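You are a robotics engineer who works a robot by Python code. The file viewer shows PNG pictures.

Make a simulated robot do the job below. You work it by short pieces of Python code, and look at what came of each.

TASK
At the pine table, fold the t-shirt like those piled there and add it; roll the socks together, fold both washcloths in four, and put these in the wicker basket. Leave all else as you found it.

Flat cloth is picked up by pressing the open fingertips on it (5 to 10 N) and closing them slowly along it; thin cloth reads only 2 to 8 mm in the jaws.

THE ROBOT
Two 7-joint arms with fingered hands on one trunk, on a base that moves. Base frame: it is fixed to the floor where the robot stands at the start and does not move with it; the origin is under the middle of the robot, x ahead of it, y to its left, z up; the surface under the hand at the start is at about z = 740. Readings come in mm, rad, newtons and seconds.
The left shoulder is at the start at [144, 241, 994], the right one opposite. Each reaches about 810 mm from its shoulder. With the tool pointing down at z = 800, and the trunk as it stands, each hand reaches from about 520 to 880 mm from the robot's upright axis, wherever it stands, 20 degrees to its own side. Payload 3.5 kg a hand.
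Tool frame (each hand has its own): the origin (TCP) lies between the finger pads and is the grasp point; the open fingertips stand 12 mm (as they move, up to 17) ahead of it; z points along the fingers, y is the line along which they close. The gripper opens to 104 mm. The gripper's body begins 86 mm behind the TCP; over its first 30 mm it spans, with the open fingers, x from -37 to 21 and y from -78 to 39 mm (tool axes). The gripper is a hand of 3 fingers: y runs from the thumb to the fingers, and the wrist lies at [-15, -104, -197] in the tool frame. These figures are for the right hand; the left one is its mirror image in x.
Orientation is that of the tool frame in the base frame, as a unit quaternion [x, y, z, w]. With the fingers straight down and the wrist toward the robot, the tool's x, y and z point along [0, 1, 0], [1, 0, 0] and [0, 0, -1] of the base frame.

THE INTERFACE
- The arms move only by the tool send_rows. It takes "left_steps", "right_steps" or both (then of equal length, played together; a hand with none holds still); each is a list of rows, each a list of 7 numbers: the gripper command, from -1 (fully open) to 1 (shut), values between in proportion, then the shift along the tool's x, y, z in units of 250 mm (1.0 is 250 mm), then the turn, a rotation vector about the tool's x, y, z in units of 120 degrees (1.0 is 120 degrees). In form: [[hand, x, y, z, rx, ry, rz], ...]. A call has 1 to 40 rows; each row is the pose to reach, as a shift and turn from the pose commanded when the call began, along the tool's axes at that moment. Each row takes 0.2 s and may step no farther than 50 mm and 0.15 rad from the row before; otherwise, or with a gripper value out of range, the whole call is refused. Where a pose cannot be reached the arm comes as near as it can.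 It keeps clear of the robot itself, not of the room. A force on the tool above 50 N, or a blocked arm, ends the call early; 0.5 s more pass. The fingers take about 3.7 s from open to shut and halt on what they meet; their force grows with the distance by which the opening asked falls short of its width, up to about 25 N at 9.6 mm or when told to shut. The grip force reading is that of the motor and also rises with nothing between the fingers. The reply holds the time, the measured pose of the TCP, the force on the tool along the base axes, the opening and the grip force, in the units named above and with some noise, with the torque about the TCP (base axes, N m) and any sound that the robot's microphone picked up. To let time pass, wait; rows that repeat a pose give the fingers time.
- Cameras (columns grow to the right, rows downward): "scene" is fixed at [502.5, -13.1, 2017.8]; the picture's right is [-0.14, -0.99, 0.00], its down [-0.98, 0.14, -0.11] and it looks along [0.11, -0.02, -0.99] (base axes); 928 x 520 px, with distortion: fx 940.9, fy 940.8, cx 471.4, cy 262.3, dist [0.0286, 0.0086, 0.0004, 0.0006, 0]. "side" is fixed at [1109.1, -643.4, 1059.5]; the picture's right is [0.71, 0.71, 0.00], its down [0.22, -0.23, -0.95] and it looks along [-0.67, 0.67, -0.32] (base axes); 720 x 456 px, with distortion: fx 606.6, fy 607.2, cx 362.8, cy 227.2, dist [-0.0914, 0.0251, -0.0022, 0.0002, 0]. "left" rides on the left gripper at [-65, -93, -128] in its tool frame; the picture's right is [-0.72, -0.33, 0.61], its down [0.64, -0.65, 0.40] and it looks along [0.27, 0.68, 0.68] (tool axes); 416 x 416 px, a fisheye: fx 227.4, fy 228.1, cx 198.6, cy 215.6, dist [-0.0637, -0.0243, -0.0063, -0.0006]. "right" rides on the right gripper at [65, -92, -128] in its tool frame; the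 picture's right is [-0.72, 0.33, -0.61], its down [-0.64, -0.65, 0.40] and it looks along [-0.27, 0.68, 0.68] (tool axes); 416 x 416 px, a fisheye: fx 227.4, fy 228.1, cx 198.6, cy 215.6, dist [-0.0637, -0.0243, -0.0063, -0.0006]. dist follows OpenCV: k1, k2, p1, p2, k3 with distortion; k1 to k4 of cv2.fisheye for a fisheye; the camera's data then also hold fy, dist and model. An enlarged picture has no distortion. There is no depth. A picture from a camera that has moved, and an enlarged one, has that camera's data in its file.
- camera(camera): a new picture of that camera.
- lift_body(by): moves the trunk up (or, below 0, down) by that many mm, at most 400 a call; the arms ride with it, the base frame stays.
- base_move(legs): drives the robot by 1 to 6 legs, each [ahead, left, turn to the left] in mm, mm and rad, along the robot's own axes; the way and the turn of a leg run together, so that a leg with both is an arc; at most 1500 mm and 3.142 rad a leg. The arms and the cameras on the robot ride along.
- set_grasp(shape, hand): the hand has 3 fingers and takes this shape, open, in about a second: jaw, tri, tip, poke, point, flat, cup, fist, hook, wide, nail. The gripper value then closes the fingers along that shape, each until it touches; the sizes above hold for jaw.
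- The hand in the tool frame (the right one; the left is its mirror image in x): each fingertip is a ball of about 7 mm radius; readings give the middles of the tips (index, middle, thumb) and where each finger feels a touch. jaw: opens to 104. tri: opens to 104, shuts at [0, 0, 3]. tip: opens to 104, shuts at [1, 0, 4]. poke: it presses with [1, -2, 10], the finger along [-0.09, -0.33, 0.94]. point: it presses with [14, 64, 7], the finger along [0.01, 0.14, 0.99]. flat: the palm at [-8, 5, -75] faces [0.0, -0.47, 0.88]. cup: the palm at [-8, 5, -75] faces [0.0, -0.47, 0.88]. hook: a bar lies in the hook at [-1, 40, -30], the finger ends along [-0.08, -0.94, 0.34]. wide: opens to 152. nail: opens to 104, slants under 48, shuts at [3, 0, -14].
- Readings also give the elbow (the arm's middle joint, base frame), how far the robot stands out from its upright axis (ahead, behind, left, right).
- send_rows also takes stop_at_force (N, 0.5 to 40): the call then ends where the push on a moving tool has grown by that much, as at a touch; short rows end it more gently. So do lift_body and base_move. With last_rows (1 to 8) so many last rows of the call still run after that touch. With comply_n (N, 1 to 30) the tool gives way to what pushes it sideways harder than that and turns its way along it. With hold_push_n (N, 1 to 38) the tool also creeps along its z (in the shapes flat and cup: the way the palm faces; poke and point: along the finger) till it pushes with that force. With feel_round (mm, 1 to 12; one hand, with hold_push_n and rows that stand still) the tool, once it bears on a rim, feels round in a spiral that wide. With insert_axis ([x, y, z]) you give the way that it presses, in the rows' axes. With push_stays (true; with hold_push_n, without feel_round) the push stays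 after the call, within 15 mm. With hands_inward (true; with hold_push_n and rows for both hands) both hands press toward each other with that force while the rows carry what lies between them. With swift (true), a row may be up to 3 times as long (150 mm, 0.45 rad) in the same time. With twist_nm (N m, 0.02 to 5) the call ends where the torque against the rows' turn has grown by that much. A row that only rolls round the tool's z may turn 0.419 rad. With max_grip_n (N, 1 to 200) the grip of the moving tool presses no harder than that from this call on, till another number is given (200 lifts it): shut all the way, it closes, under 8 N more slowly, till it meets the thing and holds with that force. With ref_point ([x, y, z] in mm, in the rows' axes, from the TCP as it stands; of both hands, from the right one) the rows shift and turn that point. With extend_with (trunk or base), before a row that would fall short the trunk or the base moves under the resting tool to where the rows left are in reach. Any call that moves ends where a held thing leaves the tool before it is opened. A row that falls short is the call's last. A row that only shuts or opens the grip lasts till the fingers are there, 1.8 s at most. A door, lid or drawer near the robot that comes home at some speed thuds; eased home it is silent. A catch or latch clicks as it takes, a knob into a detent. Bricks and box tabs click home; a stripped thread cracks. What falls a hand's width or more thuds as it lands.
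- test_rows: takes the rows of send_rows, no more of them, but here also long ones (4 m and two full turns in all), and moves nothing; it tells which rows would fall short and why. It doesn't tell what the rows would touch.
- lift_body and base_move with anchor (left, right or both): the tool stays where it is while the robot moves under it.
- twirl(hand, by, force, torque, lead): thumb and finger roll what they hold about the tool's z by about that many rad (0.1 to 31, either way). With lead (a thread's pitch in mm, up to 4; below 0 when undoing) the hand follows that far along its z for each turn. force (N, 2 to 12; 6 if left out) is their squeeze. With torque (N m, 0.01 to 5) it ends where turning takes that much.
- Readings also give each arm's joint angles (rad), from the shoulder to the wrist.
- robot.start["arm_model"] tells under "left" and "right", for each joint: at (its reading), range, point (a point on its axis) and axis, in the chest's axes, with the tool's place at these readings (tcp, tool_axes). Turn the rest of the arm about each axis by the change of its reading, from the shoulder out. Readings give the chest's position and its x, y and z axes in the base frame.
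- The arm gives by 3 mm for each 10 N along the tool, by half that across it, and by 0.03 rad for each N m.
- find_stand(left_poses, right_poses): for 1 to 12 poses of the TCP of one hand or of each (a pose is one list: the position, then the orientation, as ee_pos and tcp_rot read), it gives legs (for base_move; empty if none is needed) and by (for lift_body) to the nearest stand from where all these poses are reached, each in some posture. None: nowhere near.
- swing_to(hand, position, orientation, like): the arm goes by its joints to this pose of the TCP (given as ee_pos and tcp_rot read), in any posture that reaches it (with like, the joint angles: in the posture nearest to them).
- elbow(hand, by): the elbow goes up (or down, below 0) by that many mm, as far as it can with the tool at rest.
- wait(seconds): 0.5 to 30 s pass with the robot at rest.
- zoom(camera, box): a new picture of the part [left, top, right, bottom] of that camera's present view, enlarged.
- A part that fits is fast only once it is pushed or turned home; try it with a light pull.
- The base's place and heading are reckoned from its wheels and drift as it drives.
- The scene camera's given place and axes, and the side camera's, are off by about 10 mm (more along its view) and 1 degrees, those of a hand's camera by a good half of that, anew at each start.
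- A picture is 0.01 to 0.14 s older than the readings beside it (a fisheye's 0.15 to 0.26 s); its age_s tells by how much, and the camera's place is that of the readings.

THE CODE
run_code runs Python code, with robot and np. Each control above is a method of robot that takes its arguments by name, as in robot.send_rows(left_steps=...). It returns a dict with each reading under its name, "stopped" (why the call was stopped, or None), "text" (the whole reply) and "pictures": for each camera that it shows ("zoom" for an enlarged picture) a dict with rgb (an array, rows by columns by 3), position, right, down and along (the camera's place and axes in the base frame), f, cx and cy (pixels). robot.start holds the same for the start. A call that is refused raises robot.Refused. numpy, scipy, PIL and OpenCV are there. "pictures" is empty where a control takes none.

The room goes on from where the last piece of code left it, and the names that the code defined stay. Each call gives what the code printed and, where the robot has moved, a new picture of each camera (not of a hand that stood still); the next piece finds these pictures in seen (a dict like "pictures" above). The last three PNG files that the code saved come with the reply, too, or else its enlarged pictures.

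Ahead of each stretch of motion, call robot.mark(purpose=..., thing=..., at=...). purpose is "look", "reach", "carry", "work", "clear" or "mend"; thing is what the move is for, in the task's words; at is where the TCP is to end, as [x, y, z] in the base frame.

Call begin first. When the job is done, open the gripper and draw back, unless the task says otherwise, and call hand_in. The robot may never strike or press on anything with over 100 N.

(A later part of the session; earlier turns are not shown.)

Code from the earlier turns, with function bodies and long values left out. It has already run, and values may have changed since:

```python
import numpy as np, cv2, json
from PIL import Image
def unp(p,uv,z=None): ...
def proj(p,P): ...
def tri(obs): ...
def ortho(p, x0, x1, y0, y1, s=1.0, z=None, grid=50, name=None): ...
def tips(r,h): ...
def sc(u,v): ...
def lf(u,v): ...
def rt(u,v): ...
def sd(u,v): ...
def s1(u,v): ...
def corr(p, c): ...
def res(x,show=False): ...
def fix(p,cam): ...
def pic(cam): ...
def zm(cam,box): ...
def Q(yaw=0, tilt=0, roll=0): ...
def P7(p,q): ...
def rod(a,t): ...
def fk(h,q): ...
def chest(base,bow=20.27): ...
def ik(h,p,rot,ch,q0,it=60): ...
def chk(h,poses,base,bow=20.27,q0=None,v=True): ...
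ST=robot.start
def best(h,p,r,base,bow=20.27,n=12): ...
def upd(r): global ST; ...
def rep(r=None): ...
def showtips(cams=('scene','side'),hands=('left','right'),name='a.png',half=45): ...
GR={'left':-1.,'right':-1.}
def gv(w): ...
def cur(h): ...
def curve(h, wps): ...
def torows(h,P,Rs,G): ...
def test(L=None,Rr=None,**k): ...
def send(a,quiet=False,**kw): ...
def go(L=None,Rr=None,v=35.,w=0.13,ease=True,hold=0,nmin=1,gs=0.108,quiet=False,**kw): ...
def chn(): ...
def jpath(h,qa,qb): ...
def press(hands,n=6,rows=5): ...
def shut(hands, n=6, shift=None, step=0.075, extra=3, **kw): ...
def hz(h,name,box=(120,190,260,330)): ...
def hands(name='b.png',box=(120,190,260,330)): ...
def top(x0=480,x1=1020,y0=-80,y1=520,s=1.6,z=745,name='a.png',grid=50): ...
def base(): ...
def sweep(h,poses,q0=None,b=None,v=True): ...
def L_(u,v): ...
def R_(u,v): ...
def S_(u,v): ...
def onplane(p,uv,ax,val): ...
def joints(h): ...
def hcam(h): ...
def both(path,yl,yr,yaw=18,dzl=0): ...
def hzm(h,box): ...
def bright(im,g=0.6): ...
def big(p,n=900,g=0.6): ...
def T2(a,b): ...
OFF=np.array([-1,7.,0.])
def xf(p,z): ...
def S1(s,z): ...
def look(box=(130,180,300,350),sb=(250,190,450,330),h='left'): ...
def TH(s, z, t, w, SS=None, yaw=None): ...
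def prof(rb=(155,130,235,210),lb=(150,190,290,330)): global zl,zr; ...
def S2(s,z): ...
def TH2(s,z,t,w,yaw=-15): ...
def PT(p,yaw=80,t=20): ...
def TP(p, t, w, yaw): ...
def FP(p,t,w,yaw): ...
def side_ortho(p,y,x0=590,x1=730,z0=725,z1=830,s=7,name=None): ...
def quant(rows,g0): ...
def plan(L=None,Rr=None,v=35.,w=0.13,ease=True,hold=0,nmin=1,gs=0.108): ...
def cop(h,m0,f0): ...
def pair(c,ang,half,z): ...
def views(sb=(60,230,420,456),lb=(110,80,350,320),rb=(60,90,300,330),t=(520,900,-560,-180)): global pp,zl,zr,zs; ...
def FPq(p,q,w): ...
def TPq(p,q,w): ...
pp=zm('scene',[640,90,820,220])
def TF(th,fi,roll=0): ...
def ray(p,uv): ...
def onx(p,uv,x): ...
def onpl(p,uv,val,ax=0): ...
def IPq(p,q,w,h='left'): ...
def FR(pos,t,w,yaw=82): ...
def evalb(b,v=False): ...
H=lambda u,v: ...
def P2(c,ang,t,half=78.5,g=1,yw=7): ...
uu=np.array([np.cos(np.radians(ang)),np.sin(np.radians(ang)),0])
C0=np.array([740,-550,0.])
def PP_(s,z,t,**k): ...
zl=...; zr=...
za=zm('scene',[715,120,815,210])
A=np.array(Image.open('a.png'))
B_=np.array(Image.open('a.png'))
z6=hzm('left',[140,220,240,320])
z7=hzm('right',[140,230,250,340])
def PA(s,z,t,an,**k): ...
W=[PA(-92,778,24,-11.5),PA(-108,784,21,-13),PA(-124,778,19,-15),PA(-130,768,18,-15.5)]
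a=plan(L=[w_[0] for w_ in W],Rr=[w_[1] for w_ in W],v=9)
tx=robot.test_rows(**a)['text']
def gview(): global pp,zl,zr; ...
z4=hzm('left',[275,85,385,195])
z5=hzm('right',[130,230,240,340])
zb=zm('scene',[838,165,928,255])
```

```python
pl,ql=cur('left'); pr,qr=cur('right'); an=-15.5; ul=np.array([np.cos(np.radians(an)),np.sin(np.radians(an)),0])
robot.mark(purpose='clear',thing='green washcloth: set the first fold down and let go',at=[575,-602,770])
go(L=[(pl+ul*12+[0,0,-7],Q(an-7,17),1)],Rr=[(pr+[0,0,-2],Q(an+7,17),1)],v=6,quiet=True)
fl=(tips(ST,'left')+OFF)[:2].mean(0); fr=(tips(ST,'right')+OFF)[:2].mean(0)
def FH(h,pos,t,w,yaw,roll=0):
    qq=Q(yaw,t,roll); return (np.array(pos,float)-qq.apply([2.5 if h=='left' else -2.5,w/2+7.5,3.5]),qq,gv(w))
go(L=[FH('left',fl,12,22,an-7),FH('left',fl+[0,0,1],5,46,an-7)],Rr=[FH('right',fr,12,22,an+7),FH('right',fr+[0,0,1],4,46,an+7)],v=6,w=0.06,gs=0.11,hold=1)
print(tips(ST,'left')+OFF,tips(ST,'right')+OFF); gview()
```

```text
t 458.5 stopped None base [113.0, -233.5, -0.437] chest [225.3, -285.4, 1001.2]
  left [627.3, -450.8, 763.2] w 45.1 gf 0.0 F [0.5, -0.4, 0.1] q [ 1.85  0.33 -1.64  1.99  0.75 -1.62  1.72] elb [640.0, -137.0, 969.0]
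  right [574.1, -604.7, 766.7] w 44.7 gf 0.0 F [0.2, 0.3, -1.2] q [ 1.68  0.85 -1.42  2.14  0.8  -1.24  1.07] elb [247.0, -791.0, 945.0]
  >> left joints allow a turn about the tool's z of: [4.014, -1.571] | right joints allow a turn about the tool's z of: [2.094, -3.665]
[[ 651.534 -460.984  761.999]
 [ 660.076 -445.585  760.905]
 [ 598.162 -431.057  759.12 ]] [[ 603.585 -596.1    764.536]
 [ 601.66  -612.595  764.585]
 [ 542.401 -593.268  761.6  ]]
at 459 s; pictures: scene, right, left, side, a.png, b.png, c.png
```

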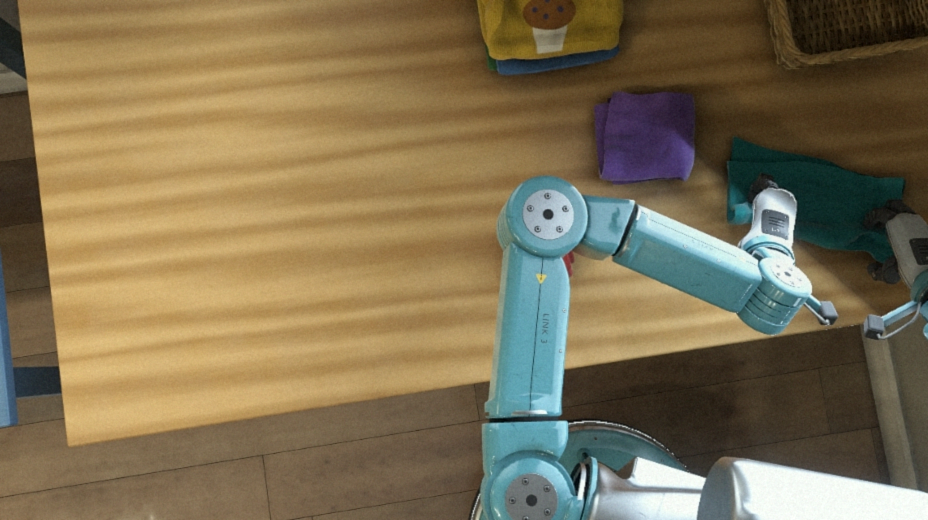

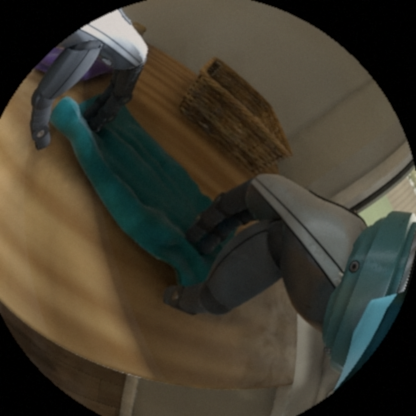

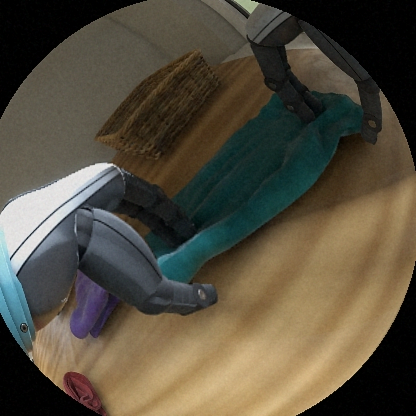

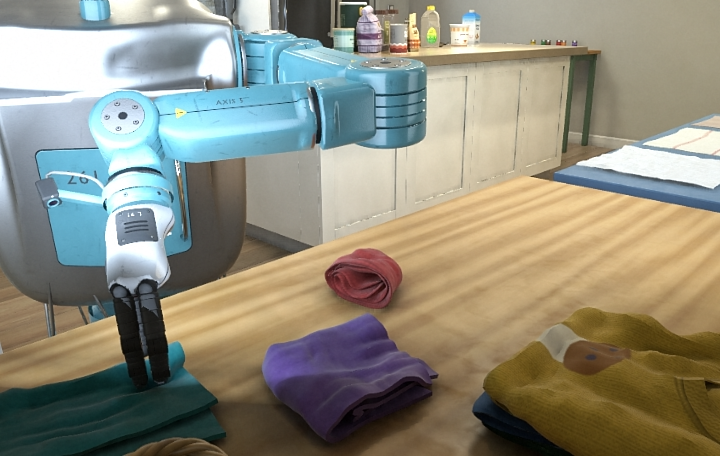

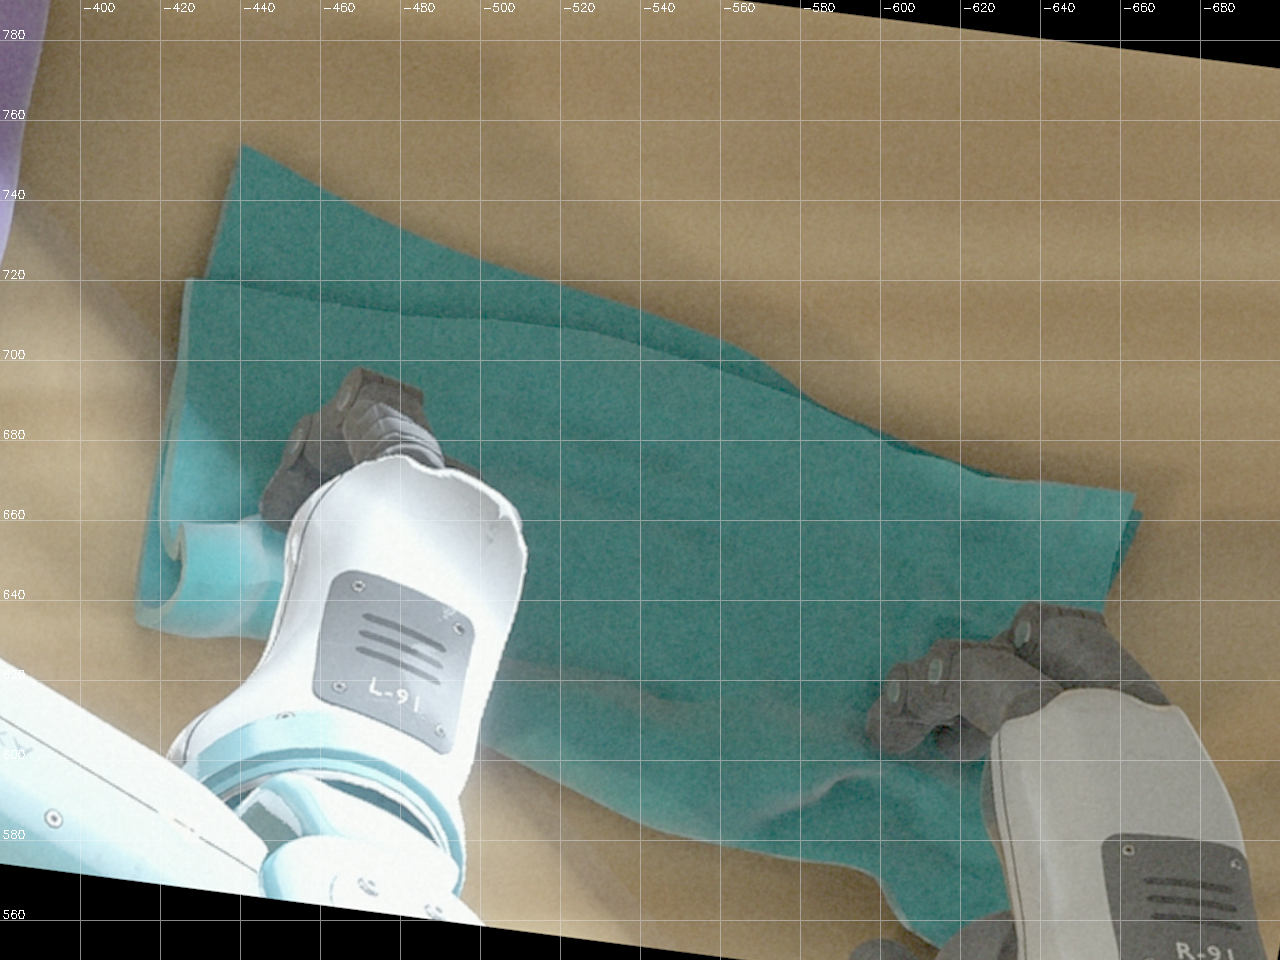

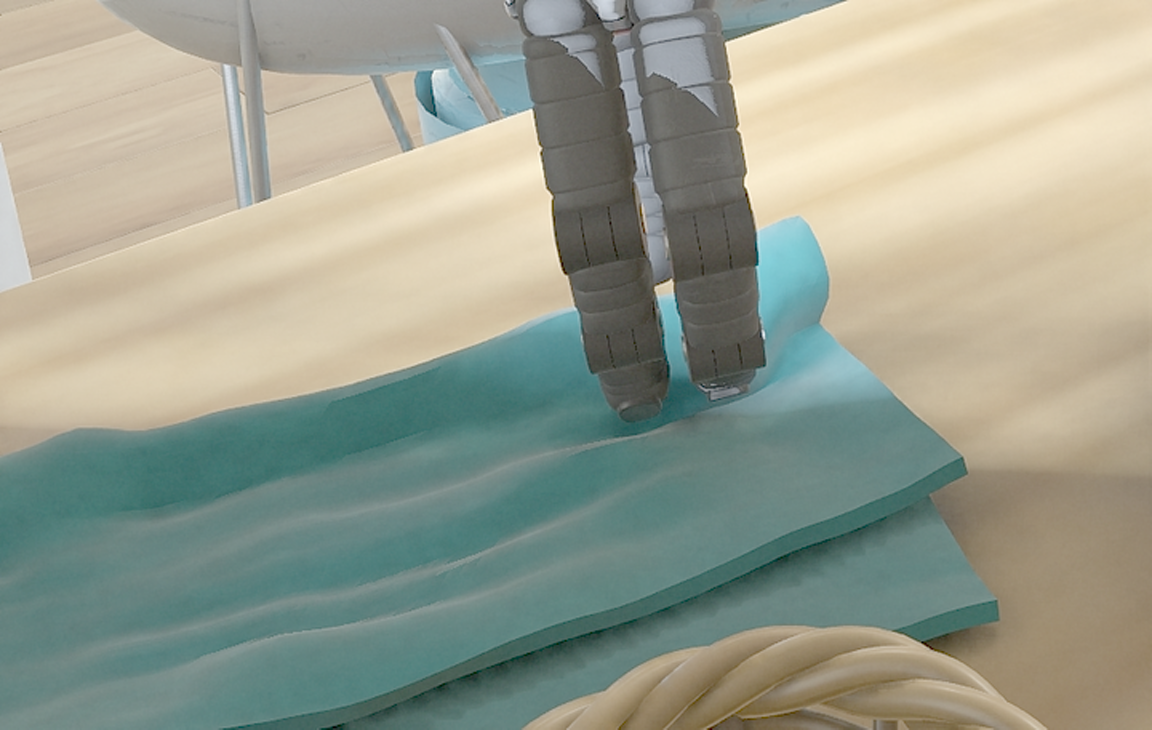

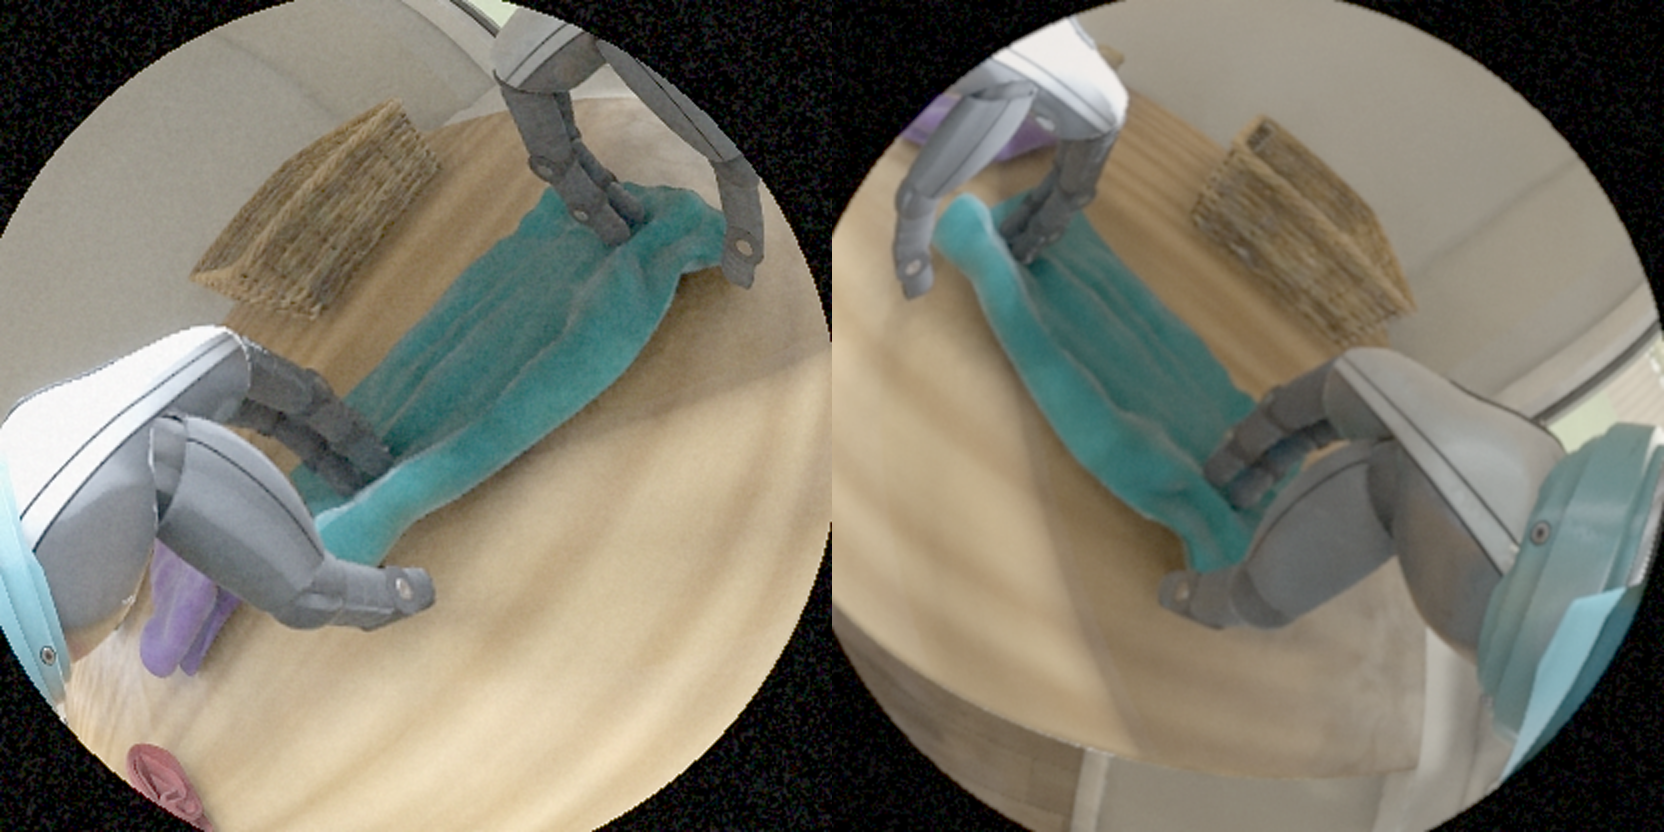

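```python
pl,ql=cur('left'); pr,qr=cur('right')
L=[(pl+[3,0,28],ql,GR['left']),(pl+[5,45,80],Q(-30,4),GR['left']),([650,-270,880],Q(-45,5),GR['left'])]
Rr=[(pr+[2,0,28],qr,GR['right']),([615,-570,815],Q(30,3),gv(54)),([650,-528,800],Q(66,1),gv(56)),([655,-521,775],Q(72.5,1),gv(56))]
a=plan(L=L,Rr=Rr,v=32); tx=robot.test_rows(**a)['text']; print(len(a['right_steps']),tx[:200])
if tx.startswith('every row'):
    robot.mark(purpose='reach',thing='green washcloth: middle of the half-folded strip',at=[656,-528,775])
    send(a); gview(); print(tips(ST,'right')+OFF)
    ortho(zl,520,790,-700,-380,2.6,748,20,'b.png'); A=np.array(Image.open('b.png')); ortho(zr,520,790,-700,-380,2.6,748,20,'b.png'); B_=np.array(Image.open('b.png'))
    Image.fromarray(bright(np.hstack([A,B_]),0.5)).save('b.png')
```

```text
16 every row is in reach
left fingertips at the last pose, as now bent (base frame): [[668.0, -302.0, 879.0], [681.0, -291.0, 879.0], [630.0, -255.0, 875.0]]
right fingertips at the last pose, as now ben
t 462.2 stopped None base [113.0, -233.5, -0.437] chest [225.4, -285.5, 1001.2]
  left [651.3, -276.8, 879.6] w 45.6 gf 0.1 F [-0.4, -0.6, 0.0] q [ 2.    1.13 -1.35  2.4   1.21 -1.3   0.98] elb [594.0, 95.0, 1013.0]
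  right [655.7, -527.7, 774.8] w 54.4 gf 0.1 F [0.3, 0.4, -0.6] q [ 1.73  0.35 -1.29  1.18  1.85 -1.29 -0.96] elb [369.0, -704.0, 945.0]
  >> left joints allow a turn about the tool's z of: [3.84, -2.443] | right joints allow a turn about the tool's z of: [3.491, -0.698]
[[ 659.197 -486.614  771.284]
 [ 676.466 -491.04   770.889]
 [ 643.966 -555.124  771.422]]
at 462 s; pictures: scene, right, left, side, a.png, c.png, b.png
```

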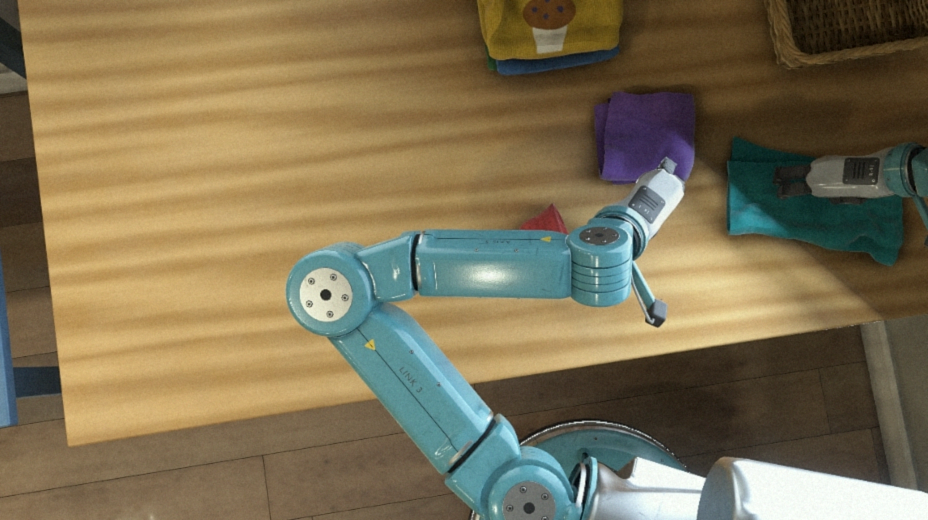

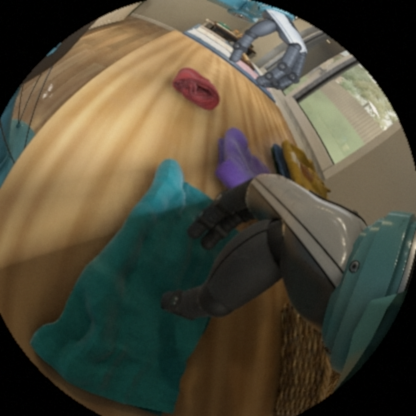

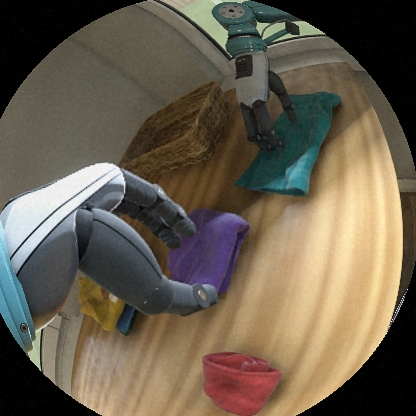

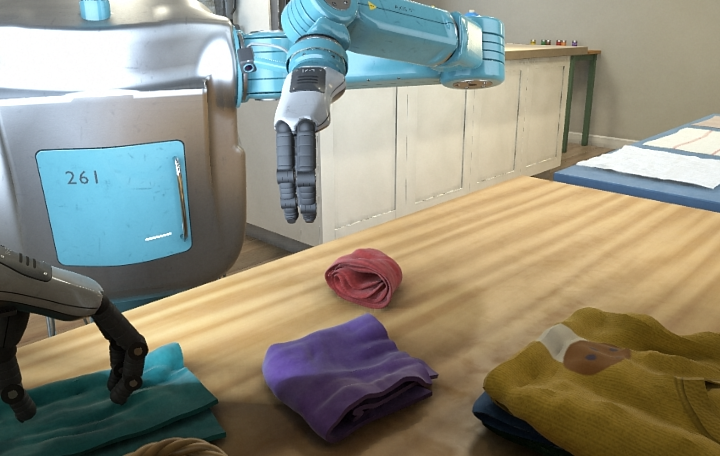

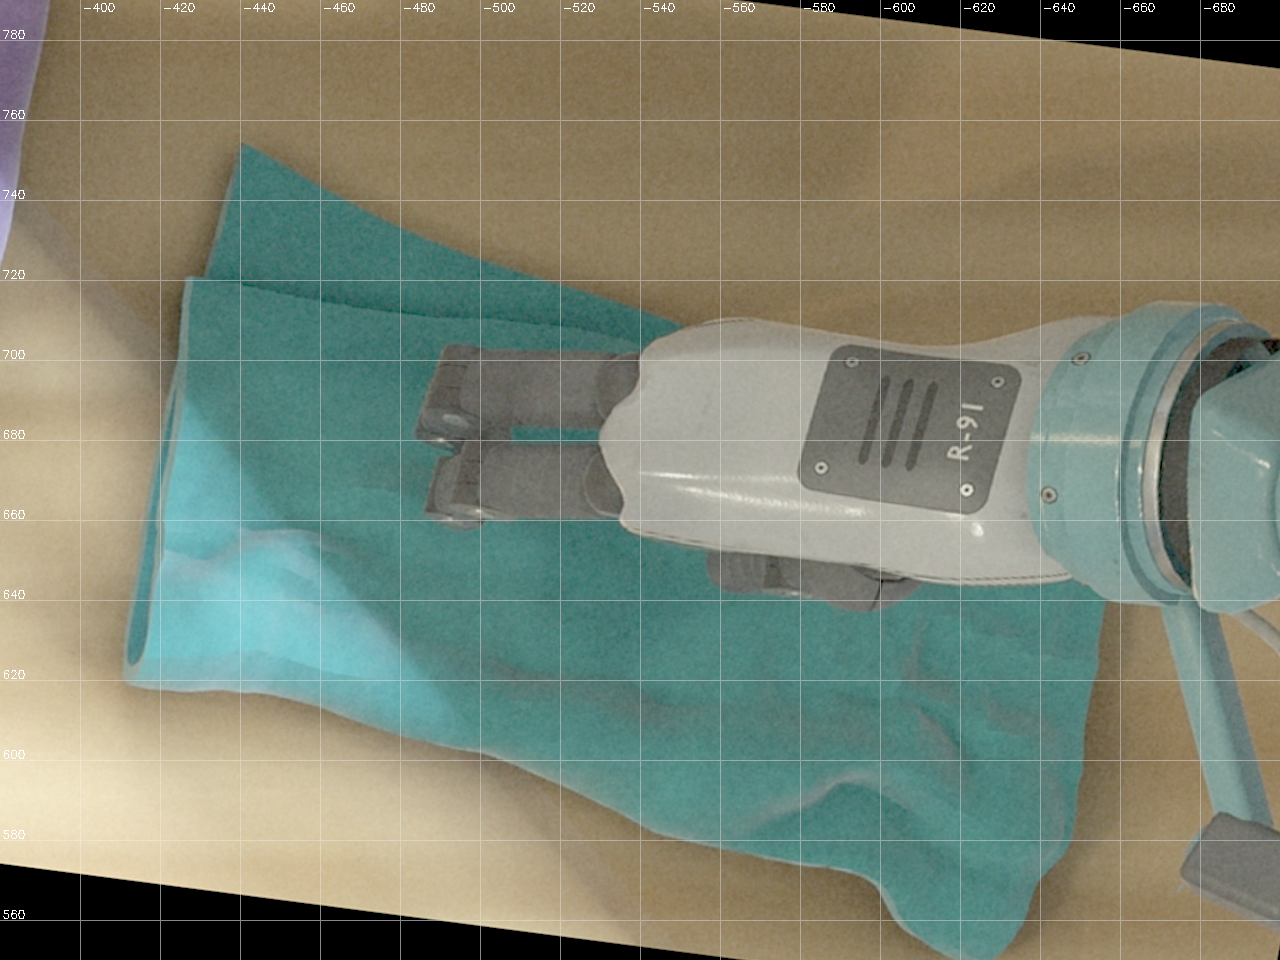

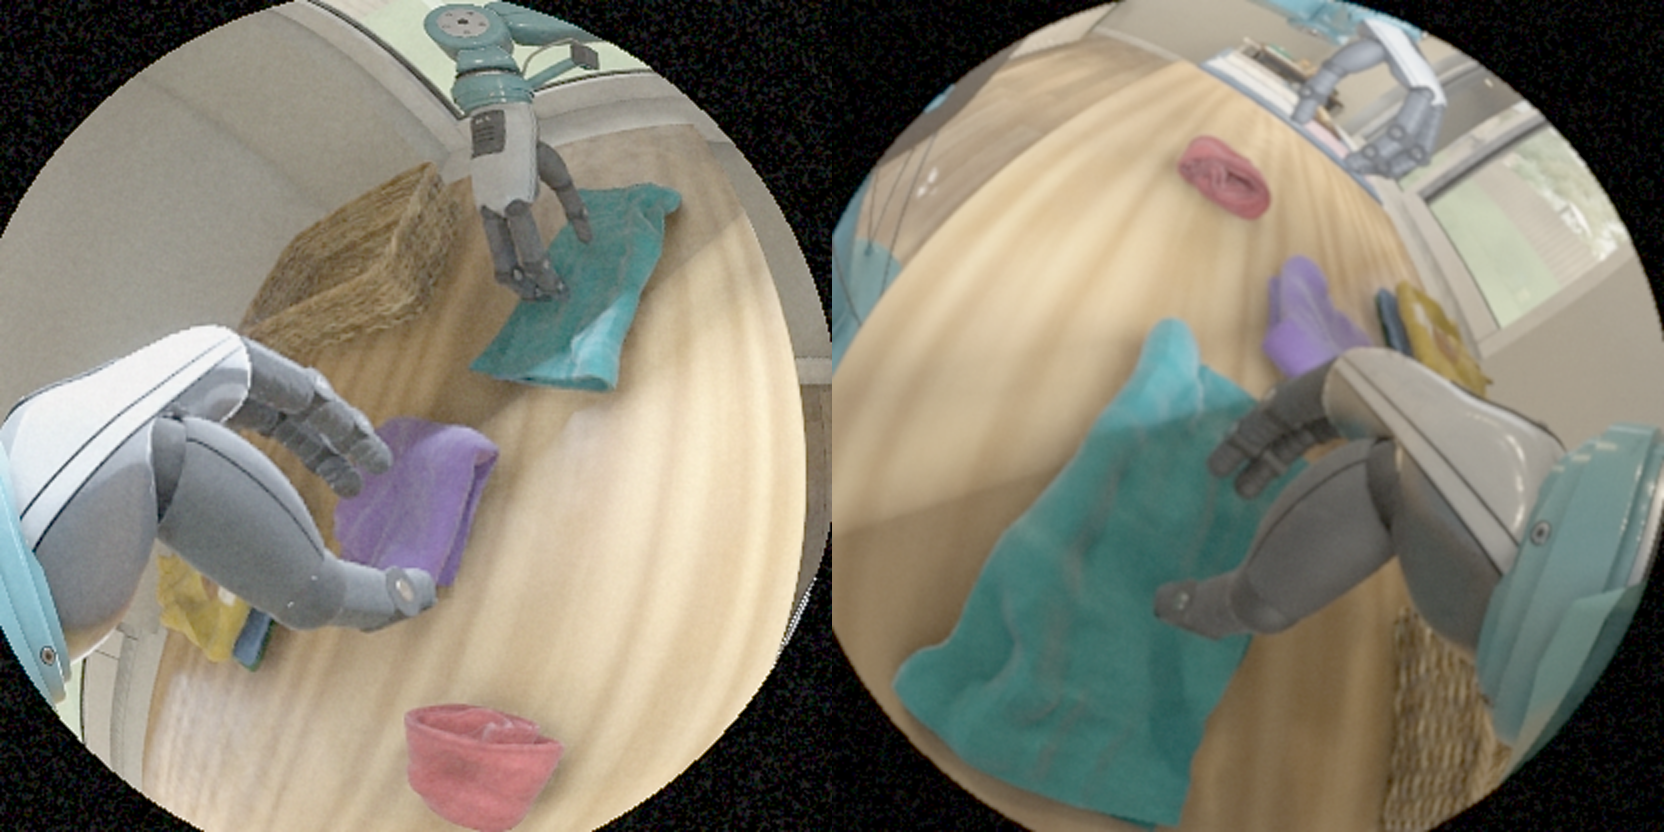

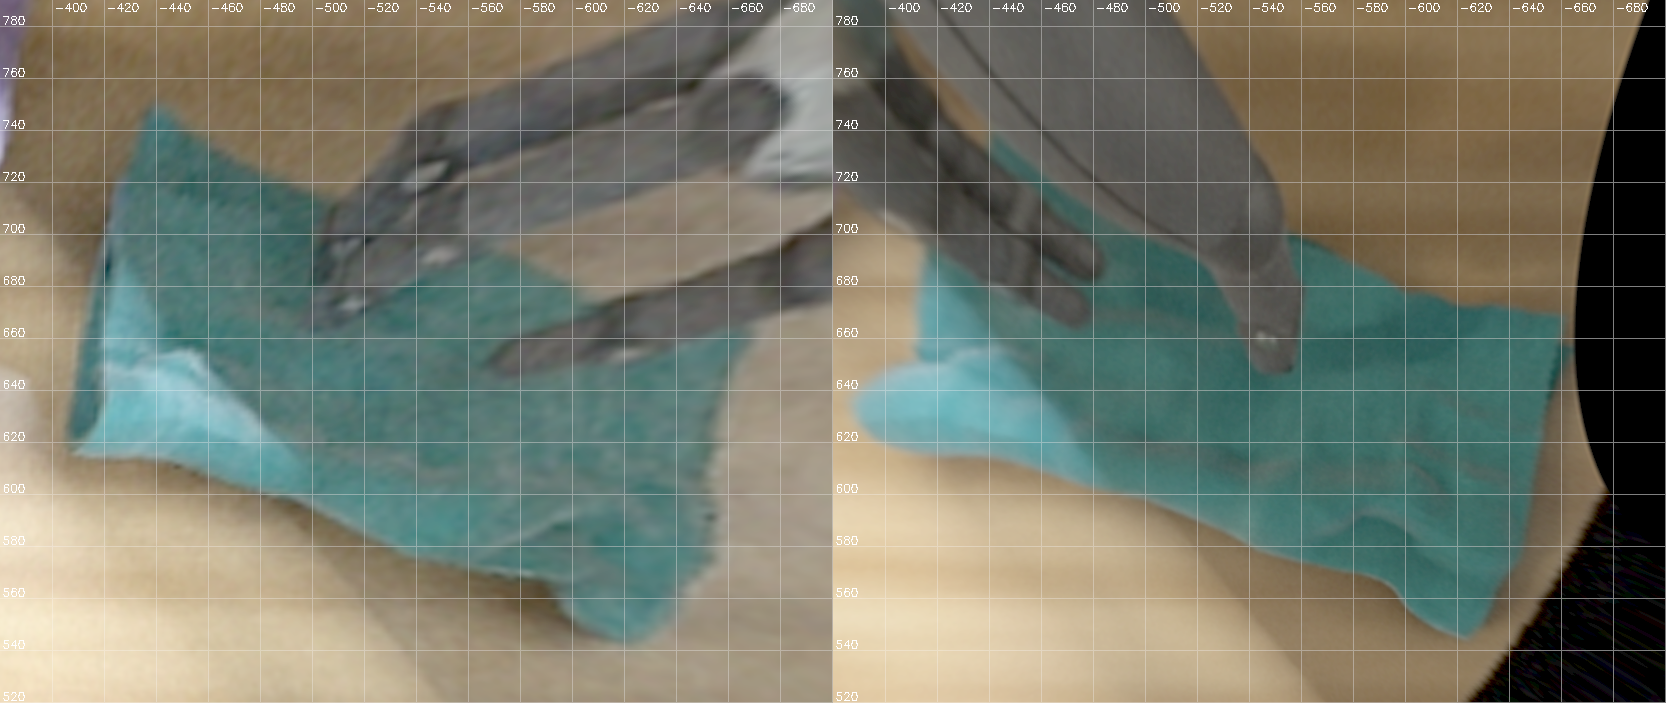

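```python
robot.mark(purpose='work',thing='green washcloth: pinch for the second fold',at=[655,-528,757])
go(Rr=[([654,-521,764],Q(75,1),GR['right'])],v=8,quiet=True)
press(['right'],n=7)
shut(['right'],n=7,extra=4,step=0.07,max_grip_n=16)
gview(); print(tips(ST,'right')+OFF)
z4=hzm('left',[220,90,330,200]); z5=hzm('right',[90,180,270,360]); Image.fromarray(np.hstack([big(z4,832,0.45),big(z5,832,0.45)])).save('c.png')
```

```text
t 464.4 stopped None base [113.0, -233.5, -0.437] chest [224.8, -285.3, 1001.3]
  left [650.7, -276.8, 879.8] w 45.6 gf 0.1 F [-0.2, -0.6, 0.0] q [ 2.    1.12 -1.35  2.4   1.21 -1.31  0.98] elb [594.0, 94.0, 1013.0]
  right [654.9, -527.1, 757.3] w 55.6 gf 0.1 F [-0.6, -0.6, 7.2] q [ 1.69  0.34 -1.29  1.15  1.84 -1.3  -1.03] elb [370.0, -700.0, 935.0]
  >> right joints allow a turn about the tool's z of: [3.665, -0.698]
t 469.1 stopped None base [113.0, -233.5, -0.437] chest [224.9, -285.2, 1001.3]
  left [650.7, -276.7, 880.1] w 45.6 gf 0.0 F [-0.2, -0.7, 0.1] q [ 2.    1.12 -1.35  2.4   1.21 -1.31  0.98] elb [594.0, 94.0, 1013.0]
  right [655.2, -526.5, 756.5] w 13.4 gf 15.9 F [-0.1, 0.3, 7.4] q [ 1.69  0.34 -1.29  1.15  1.85 -1.29 -1.03] elb [370.0, -700.0, 934.0]
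  >> right joints allow a turn about the tool's z of: [3.665, -0.698]
[[ 651.478 -505.772  753.92 ]
 [ 667.796 -509.016  753.567]
 [ 650.632 -528.54   754.02 ]]
at 469 s; pictures: scene, right, side, a.png, b.png, c.png
```

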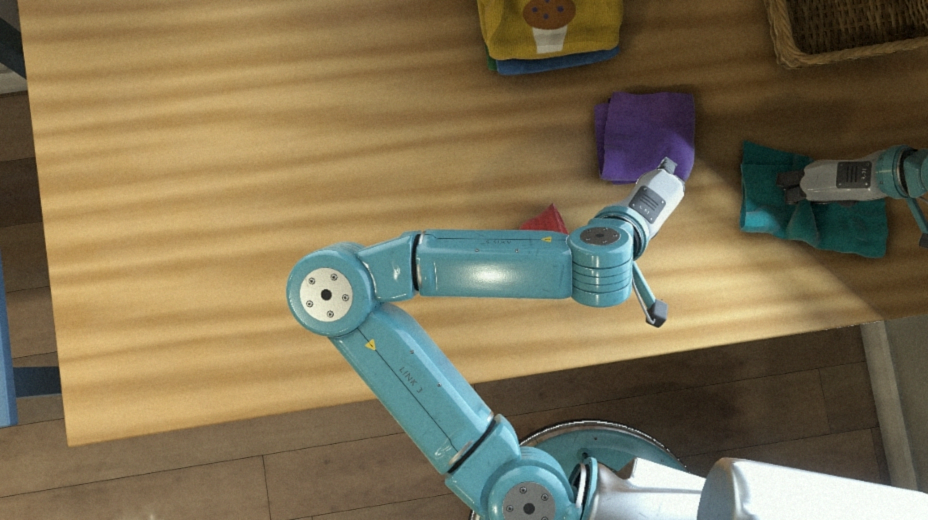

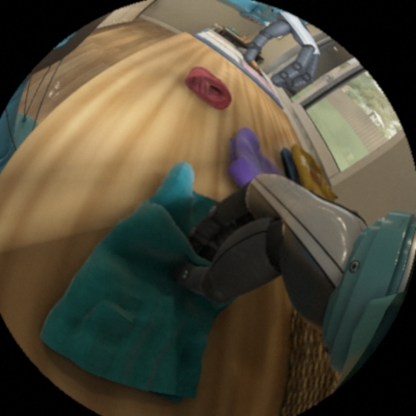

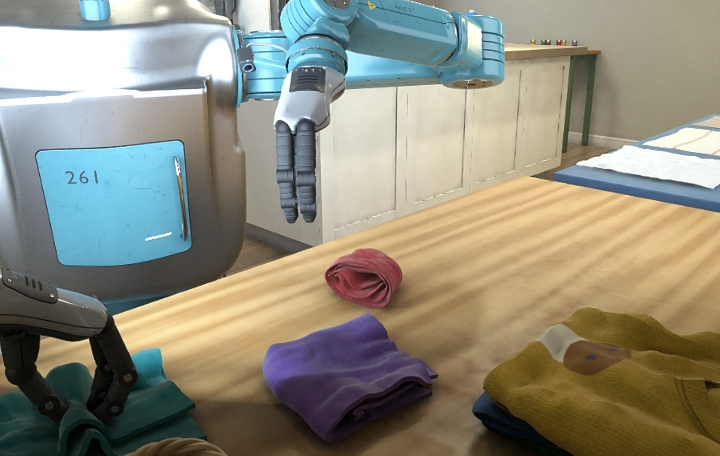

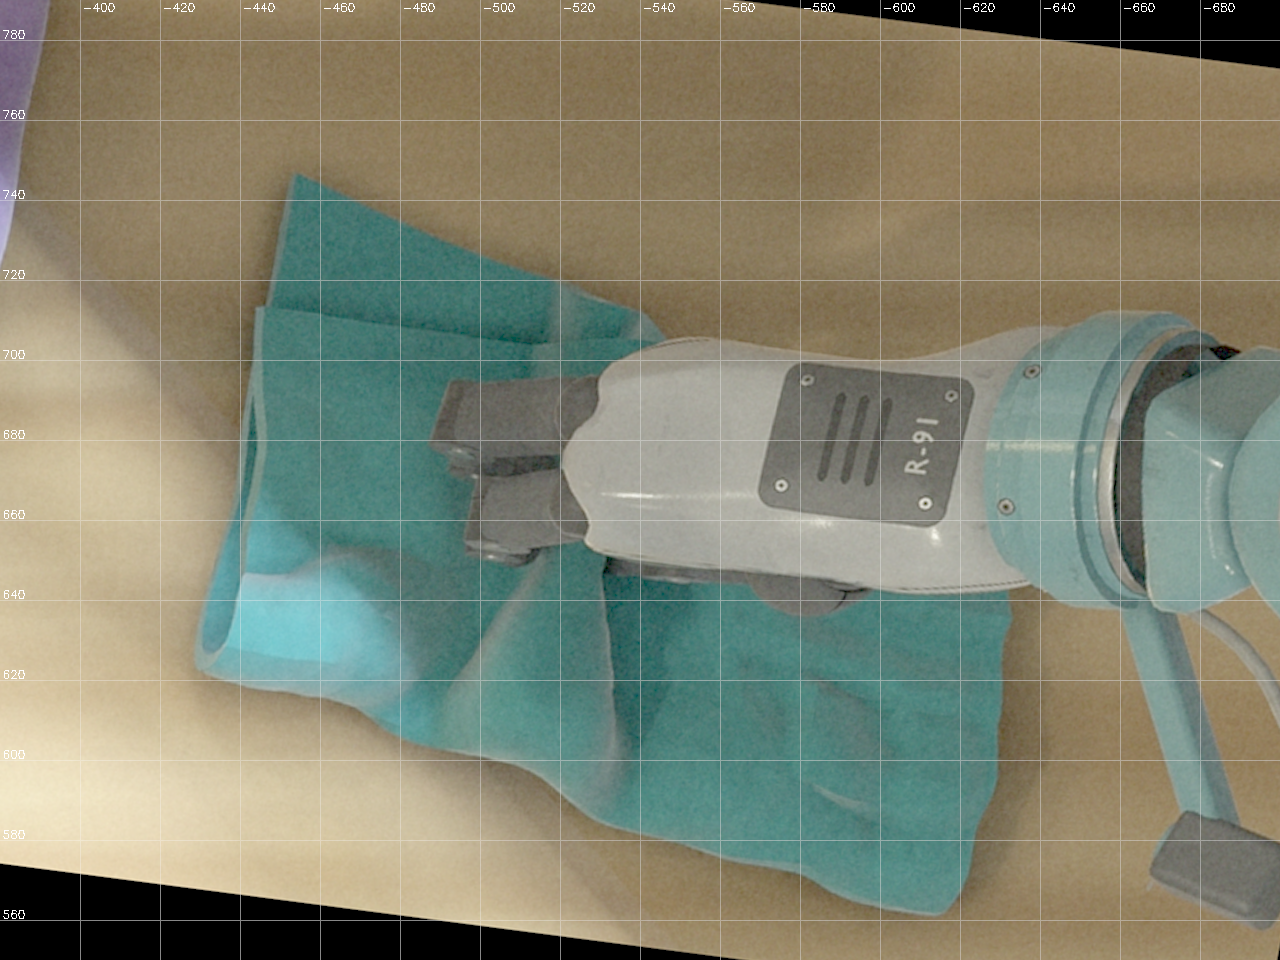

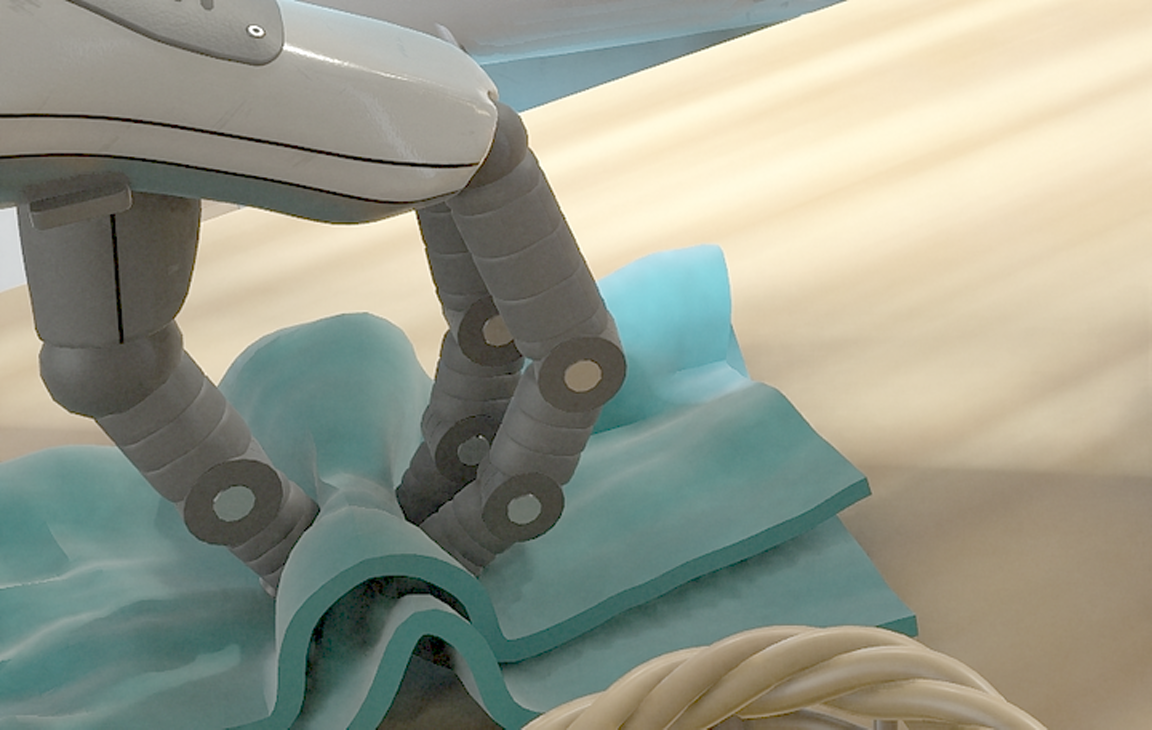

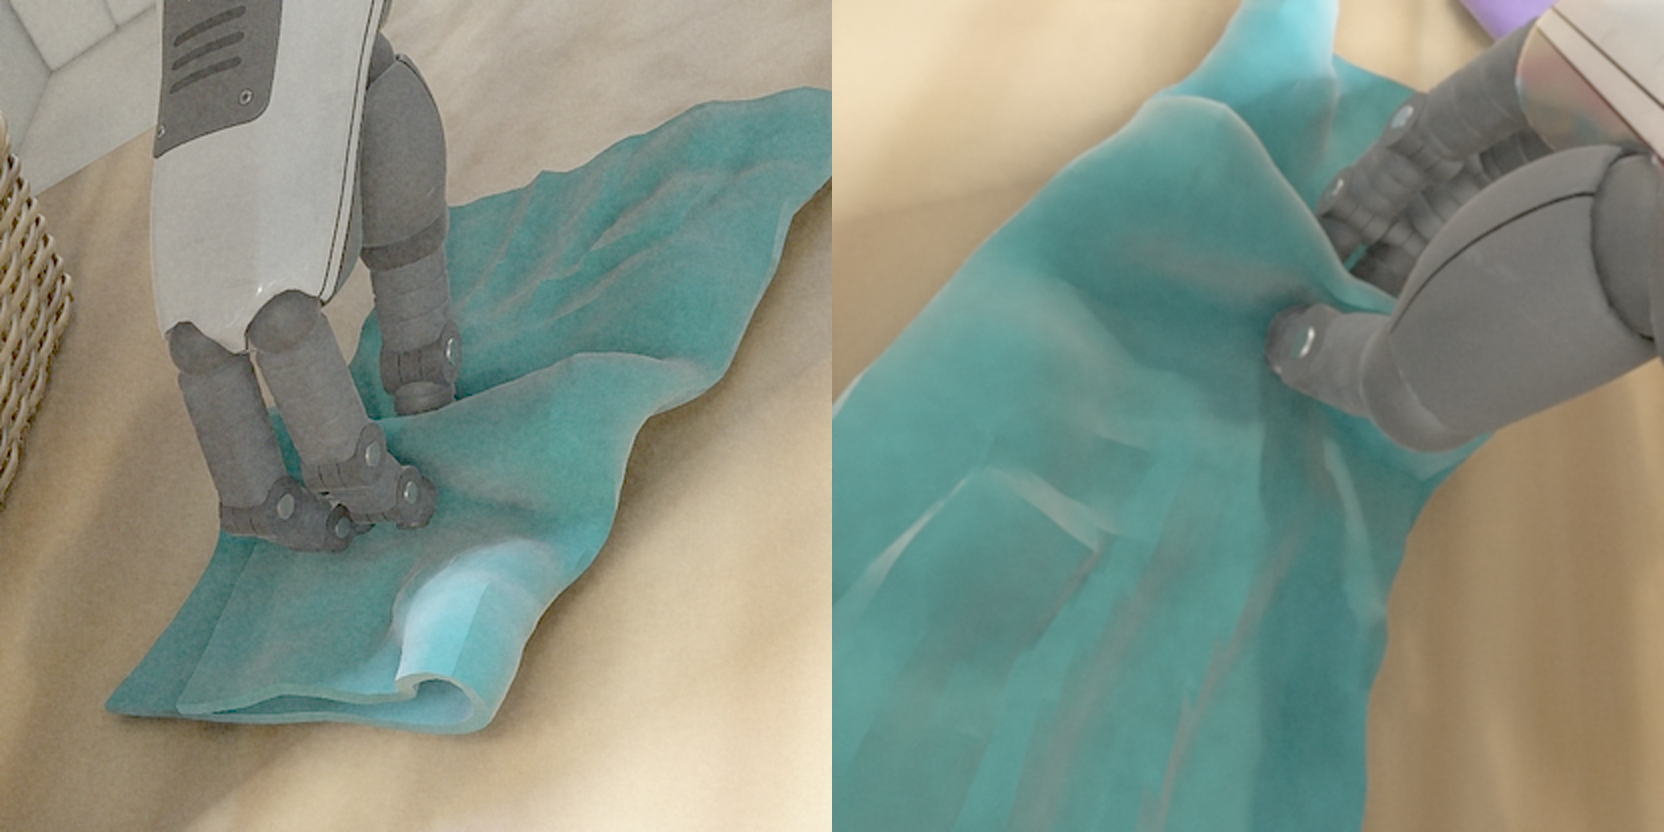

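```python
robot.mark(purpose='work',thing='green washcloth: second fold, lift by the ridge',at=[668,-437,886])
wp=[([654,-520,775],Q(75,1),1),([655,-512,830],Q(76,2),1),([660,-475,878],Q(78,3),1),([667,-430,888],Q(80,4),1)]
a=plan(Rr=wp,v=15); tx=robot.test_rows(**a)['text']; print(len(a['right_steps']),tx[:100])
if tx.startswith('every row'):
    send(a)
    views(sb=(20,200,340,440),lb=(190,60,370,240),rb=(80,170,300,390),t=(560,800,-560,-320))
```

```text
14 every row is in reach
right fingertips at the last pose, as now bent (base frame): [[664.0, -425.0, 
t 472.3 stopped None base [113.0, -233.5, -0.437] chest [225.5, -285.5, 1000.7]
  left [651.1, -277.0, 879.8] w 45.6 gf 0.0 F [-0.2, -0.3, 0.2] q [ 2.01  1.12 -1.35  2.4   1.22 -1.31  0.98] elb [595.0, 94.0, 1013.0]
  right [667.7, -438.0, 884.7] w 12.6 gf 16.5 F [-0.1, -0.3, -1.3] q [ 1.9   0.13 -1.21  1.06  1.93 -1.42 -0.89] elb [410.0, -651.0, 997.0]
  >> right joints allow a turn about the tool's z of: [3.142, -0.524]
at 474 s; pictures: scene, right, side, a.png, b.png, c.png
```

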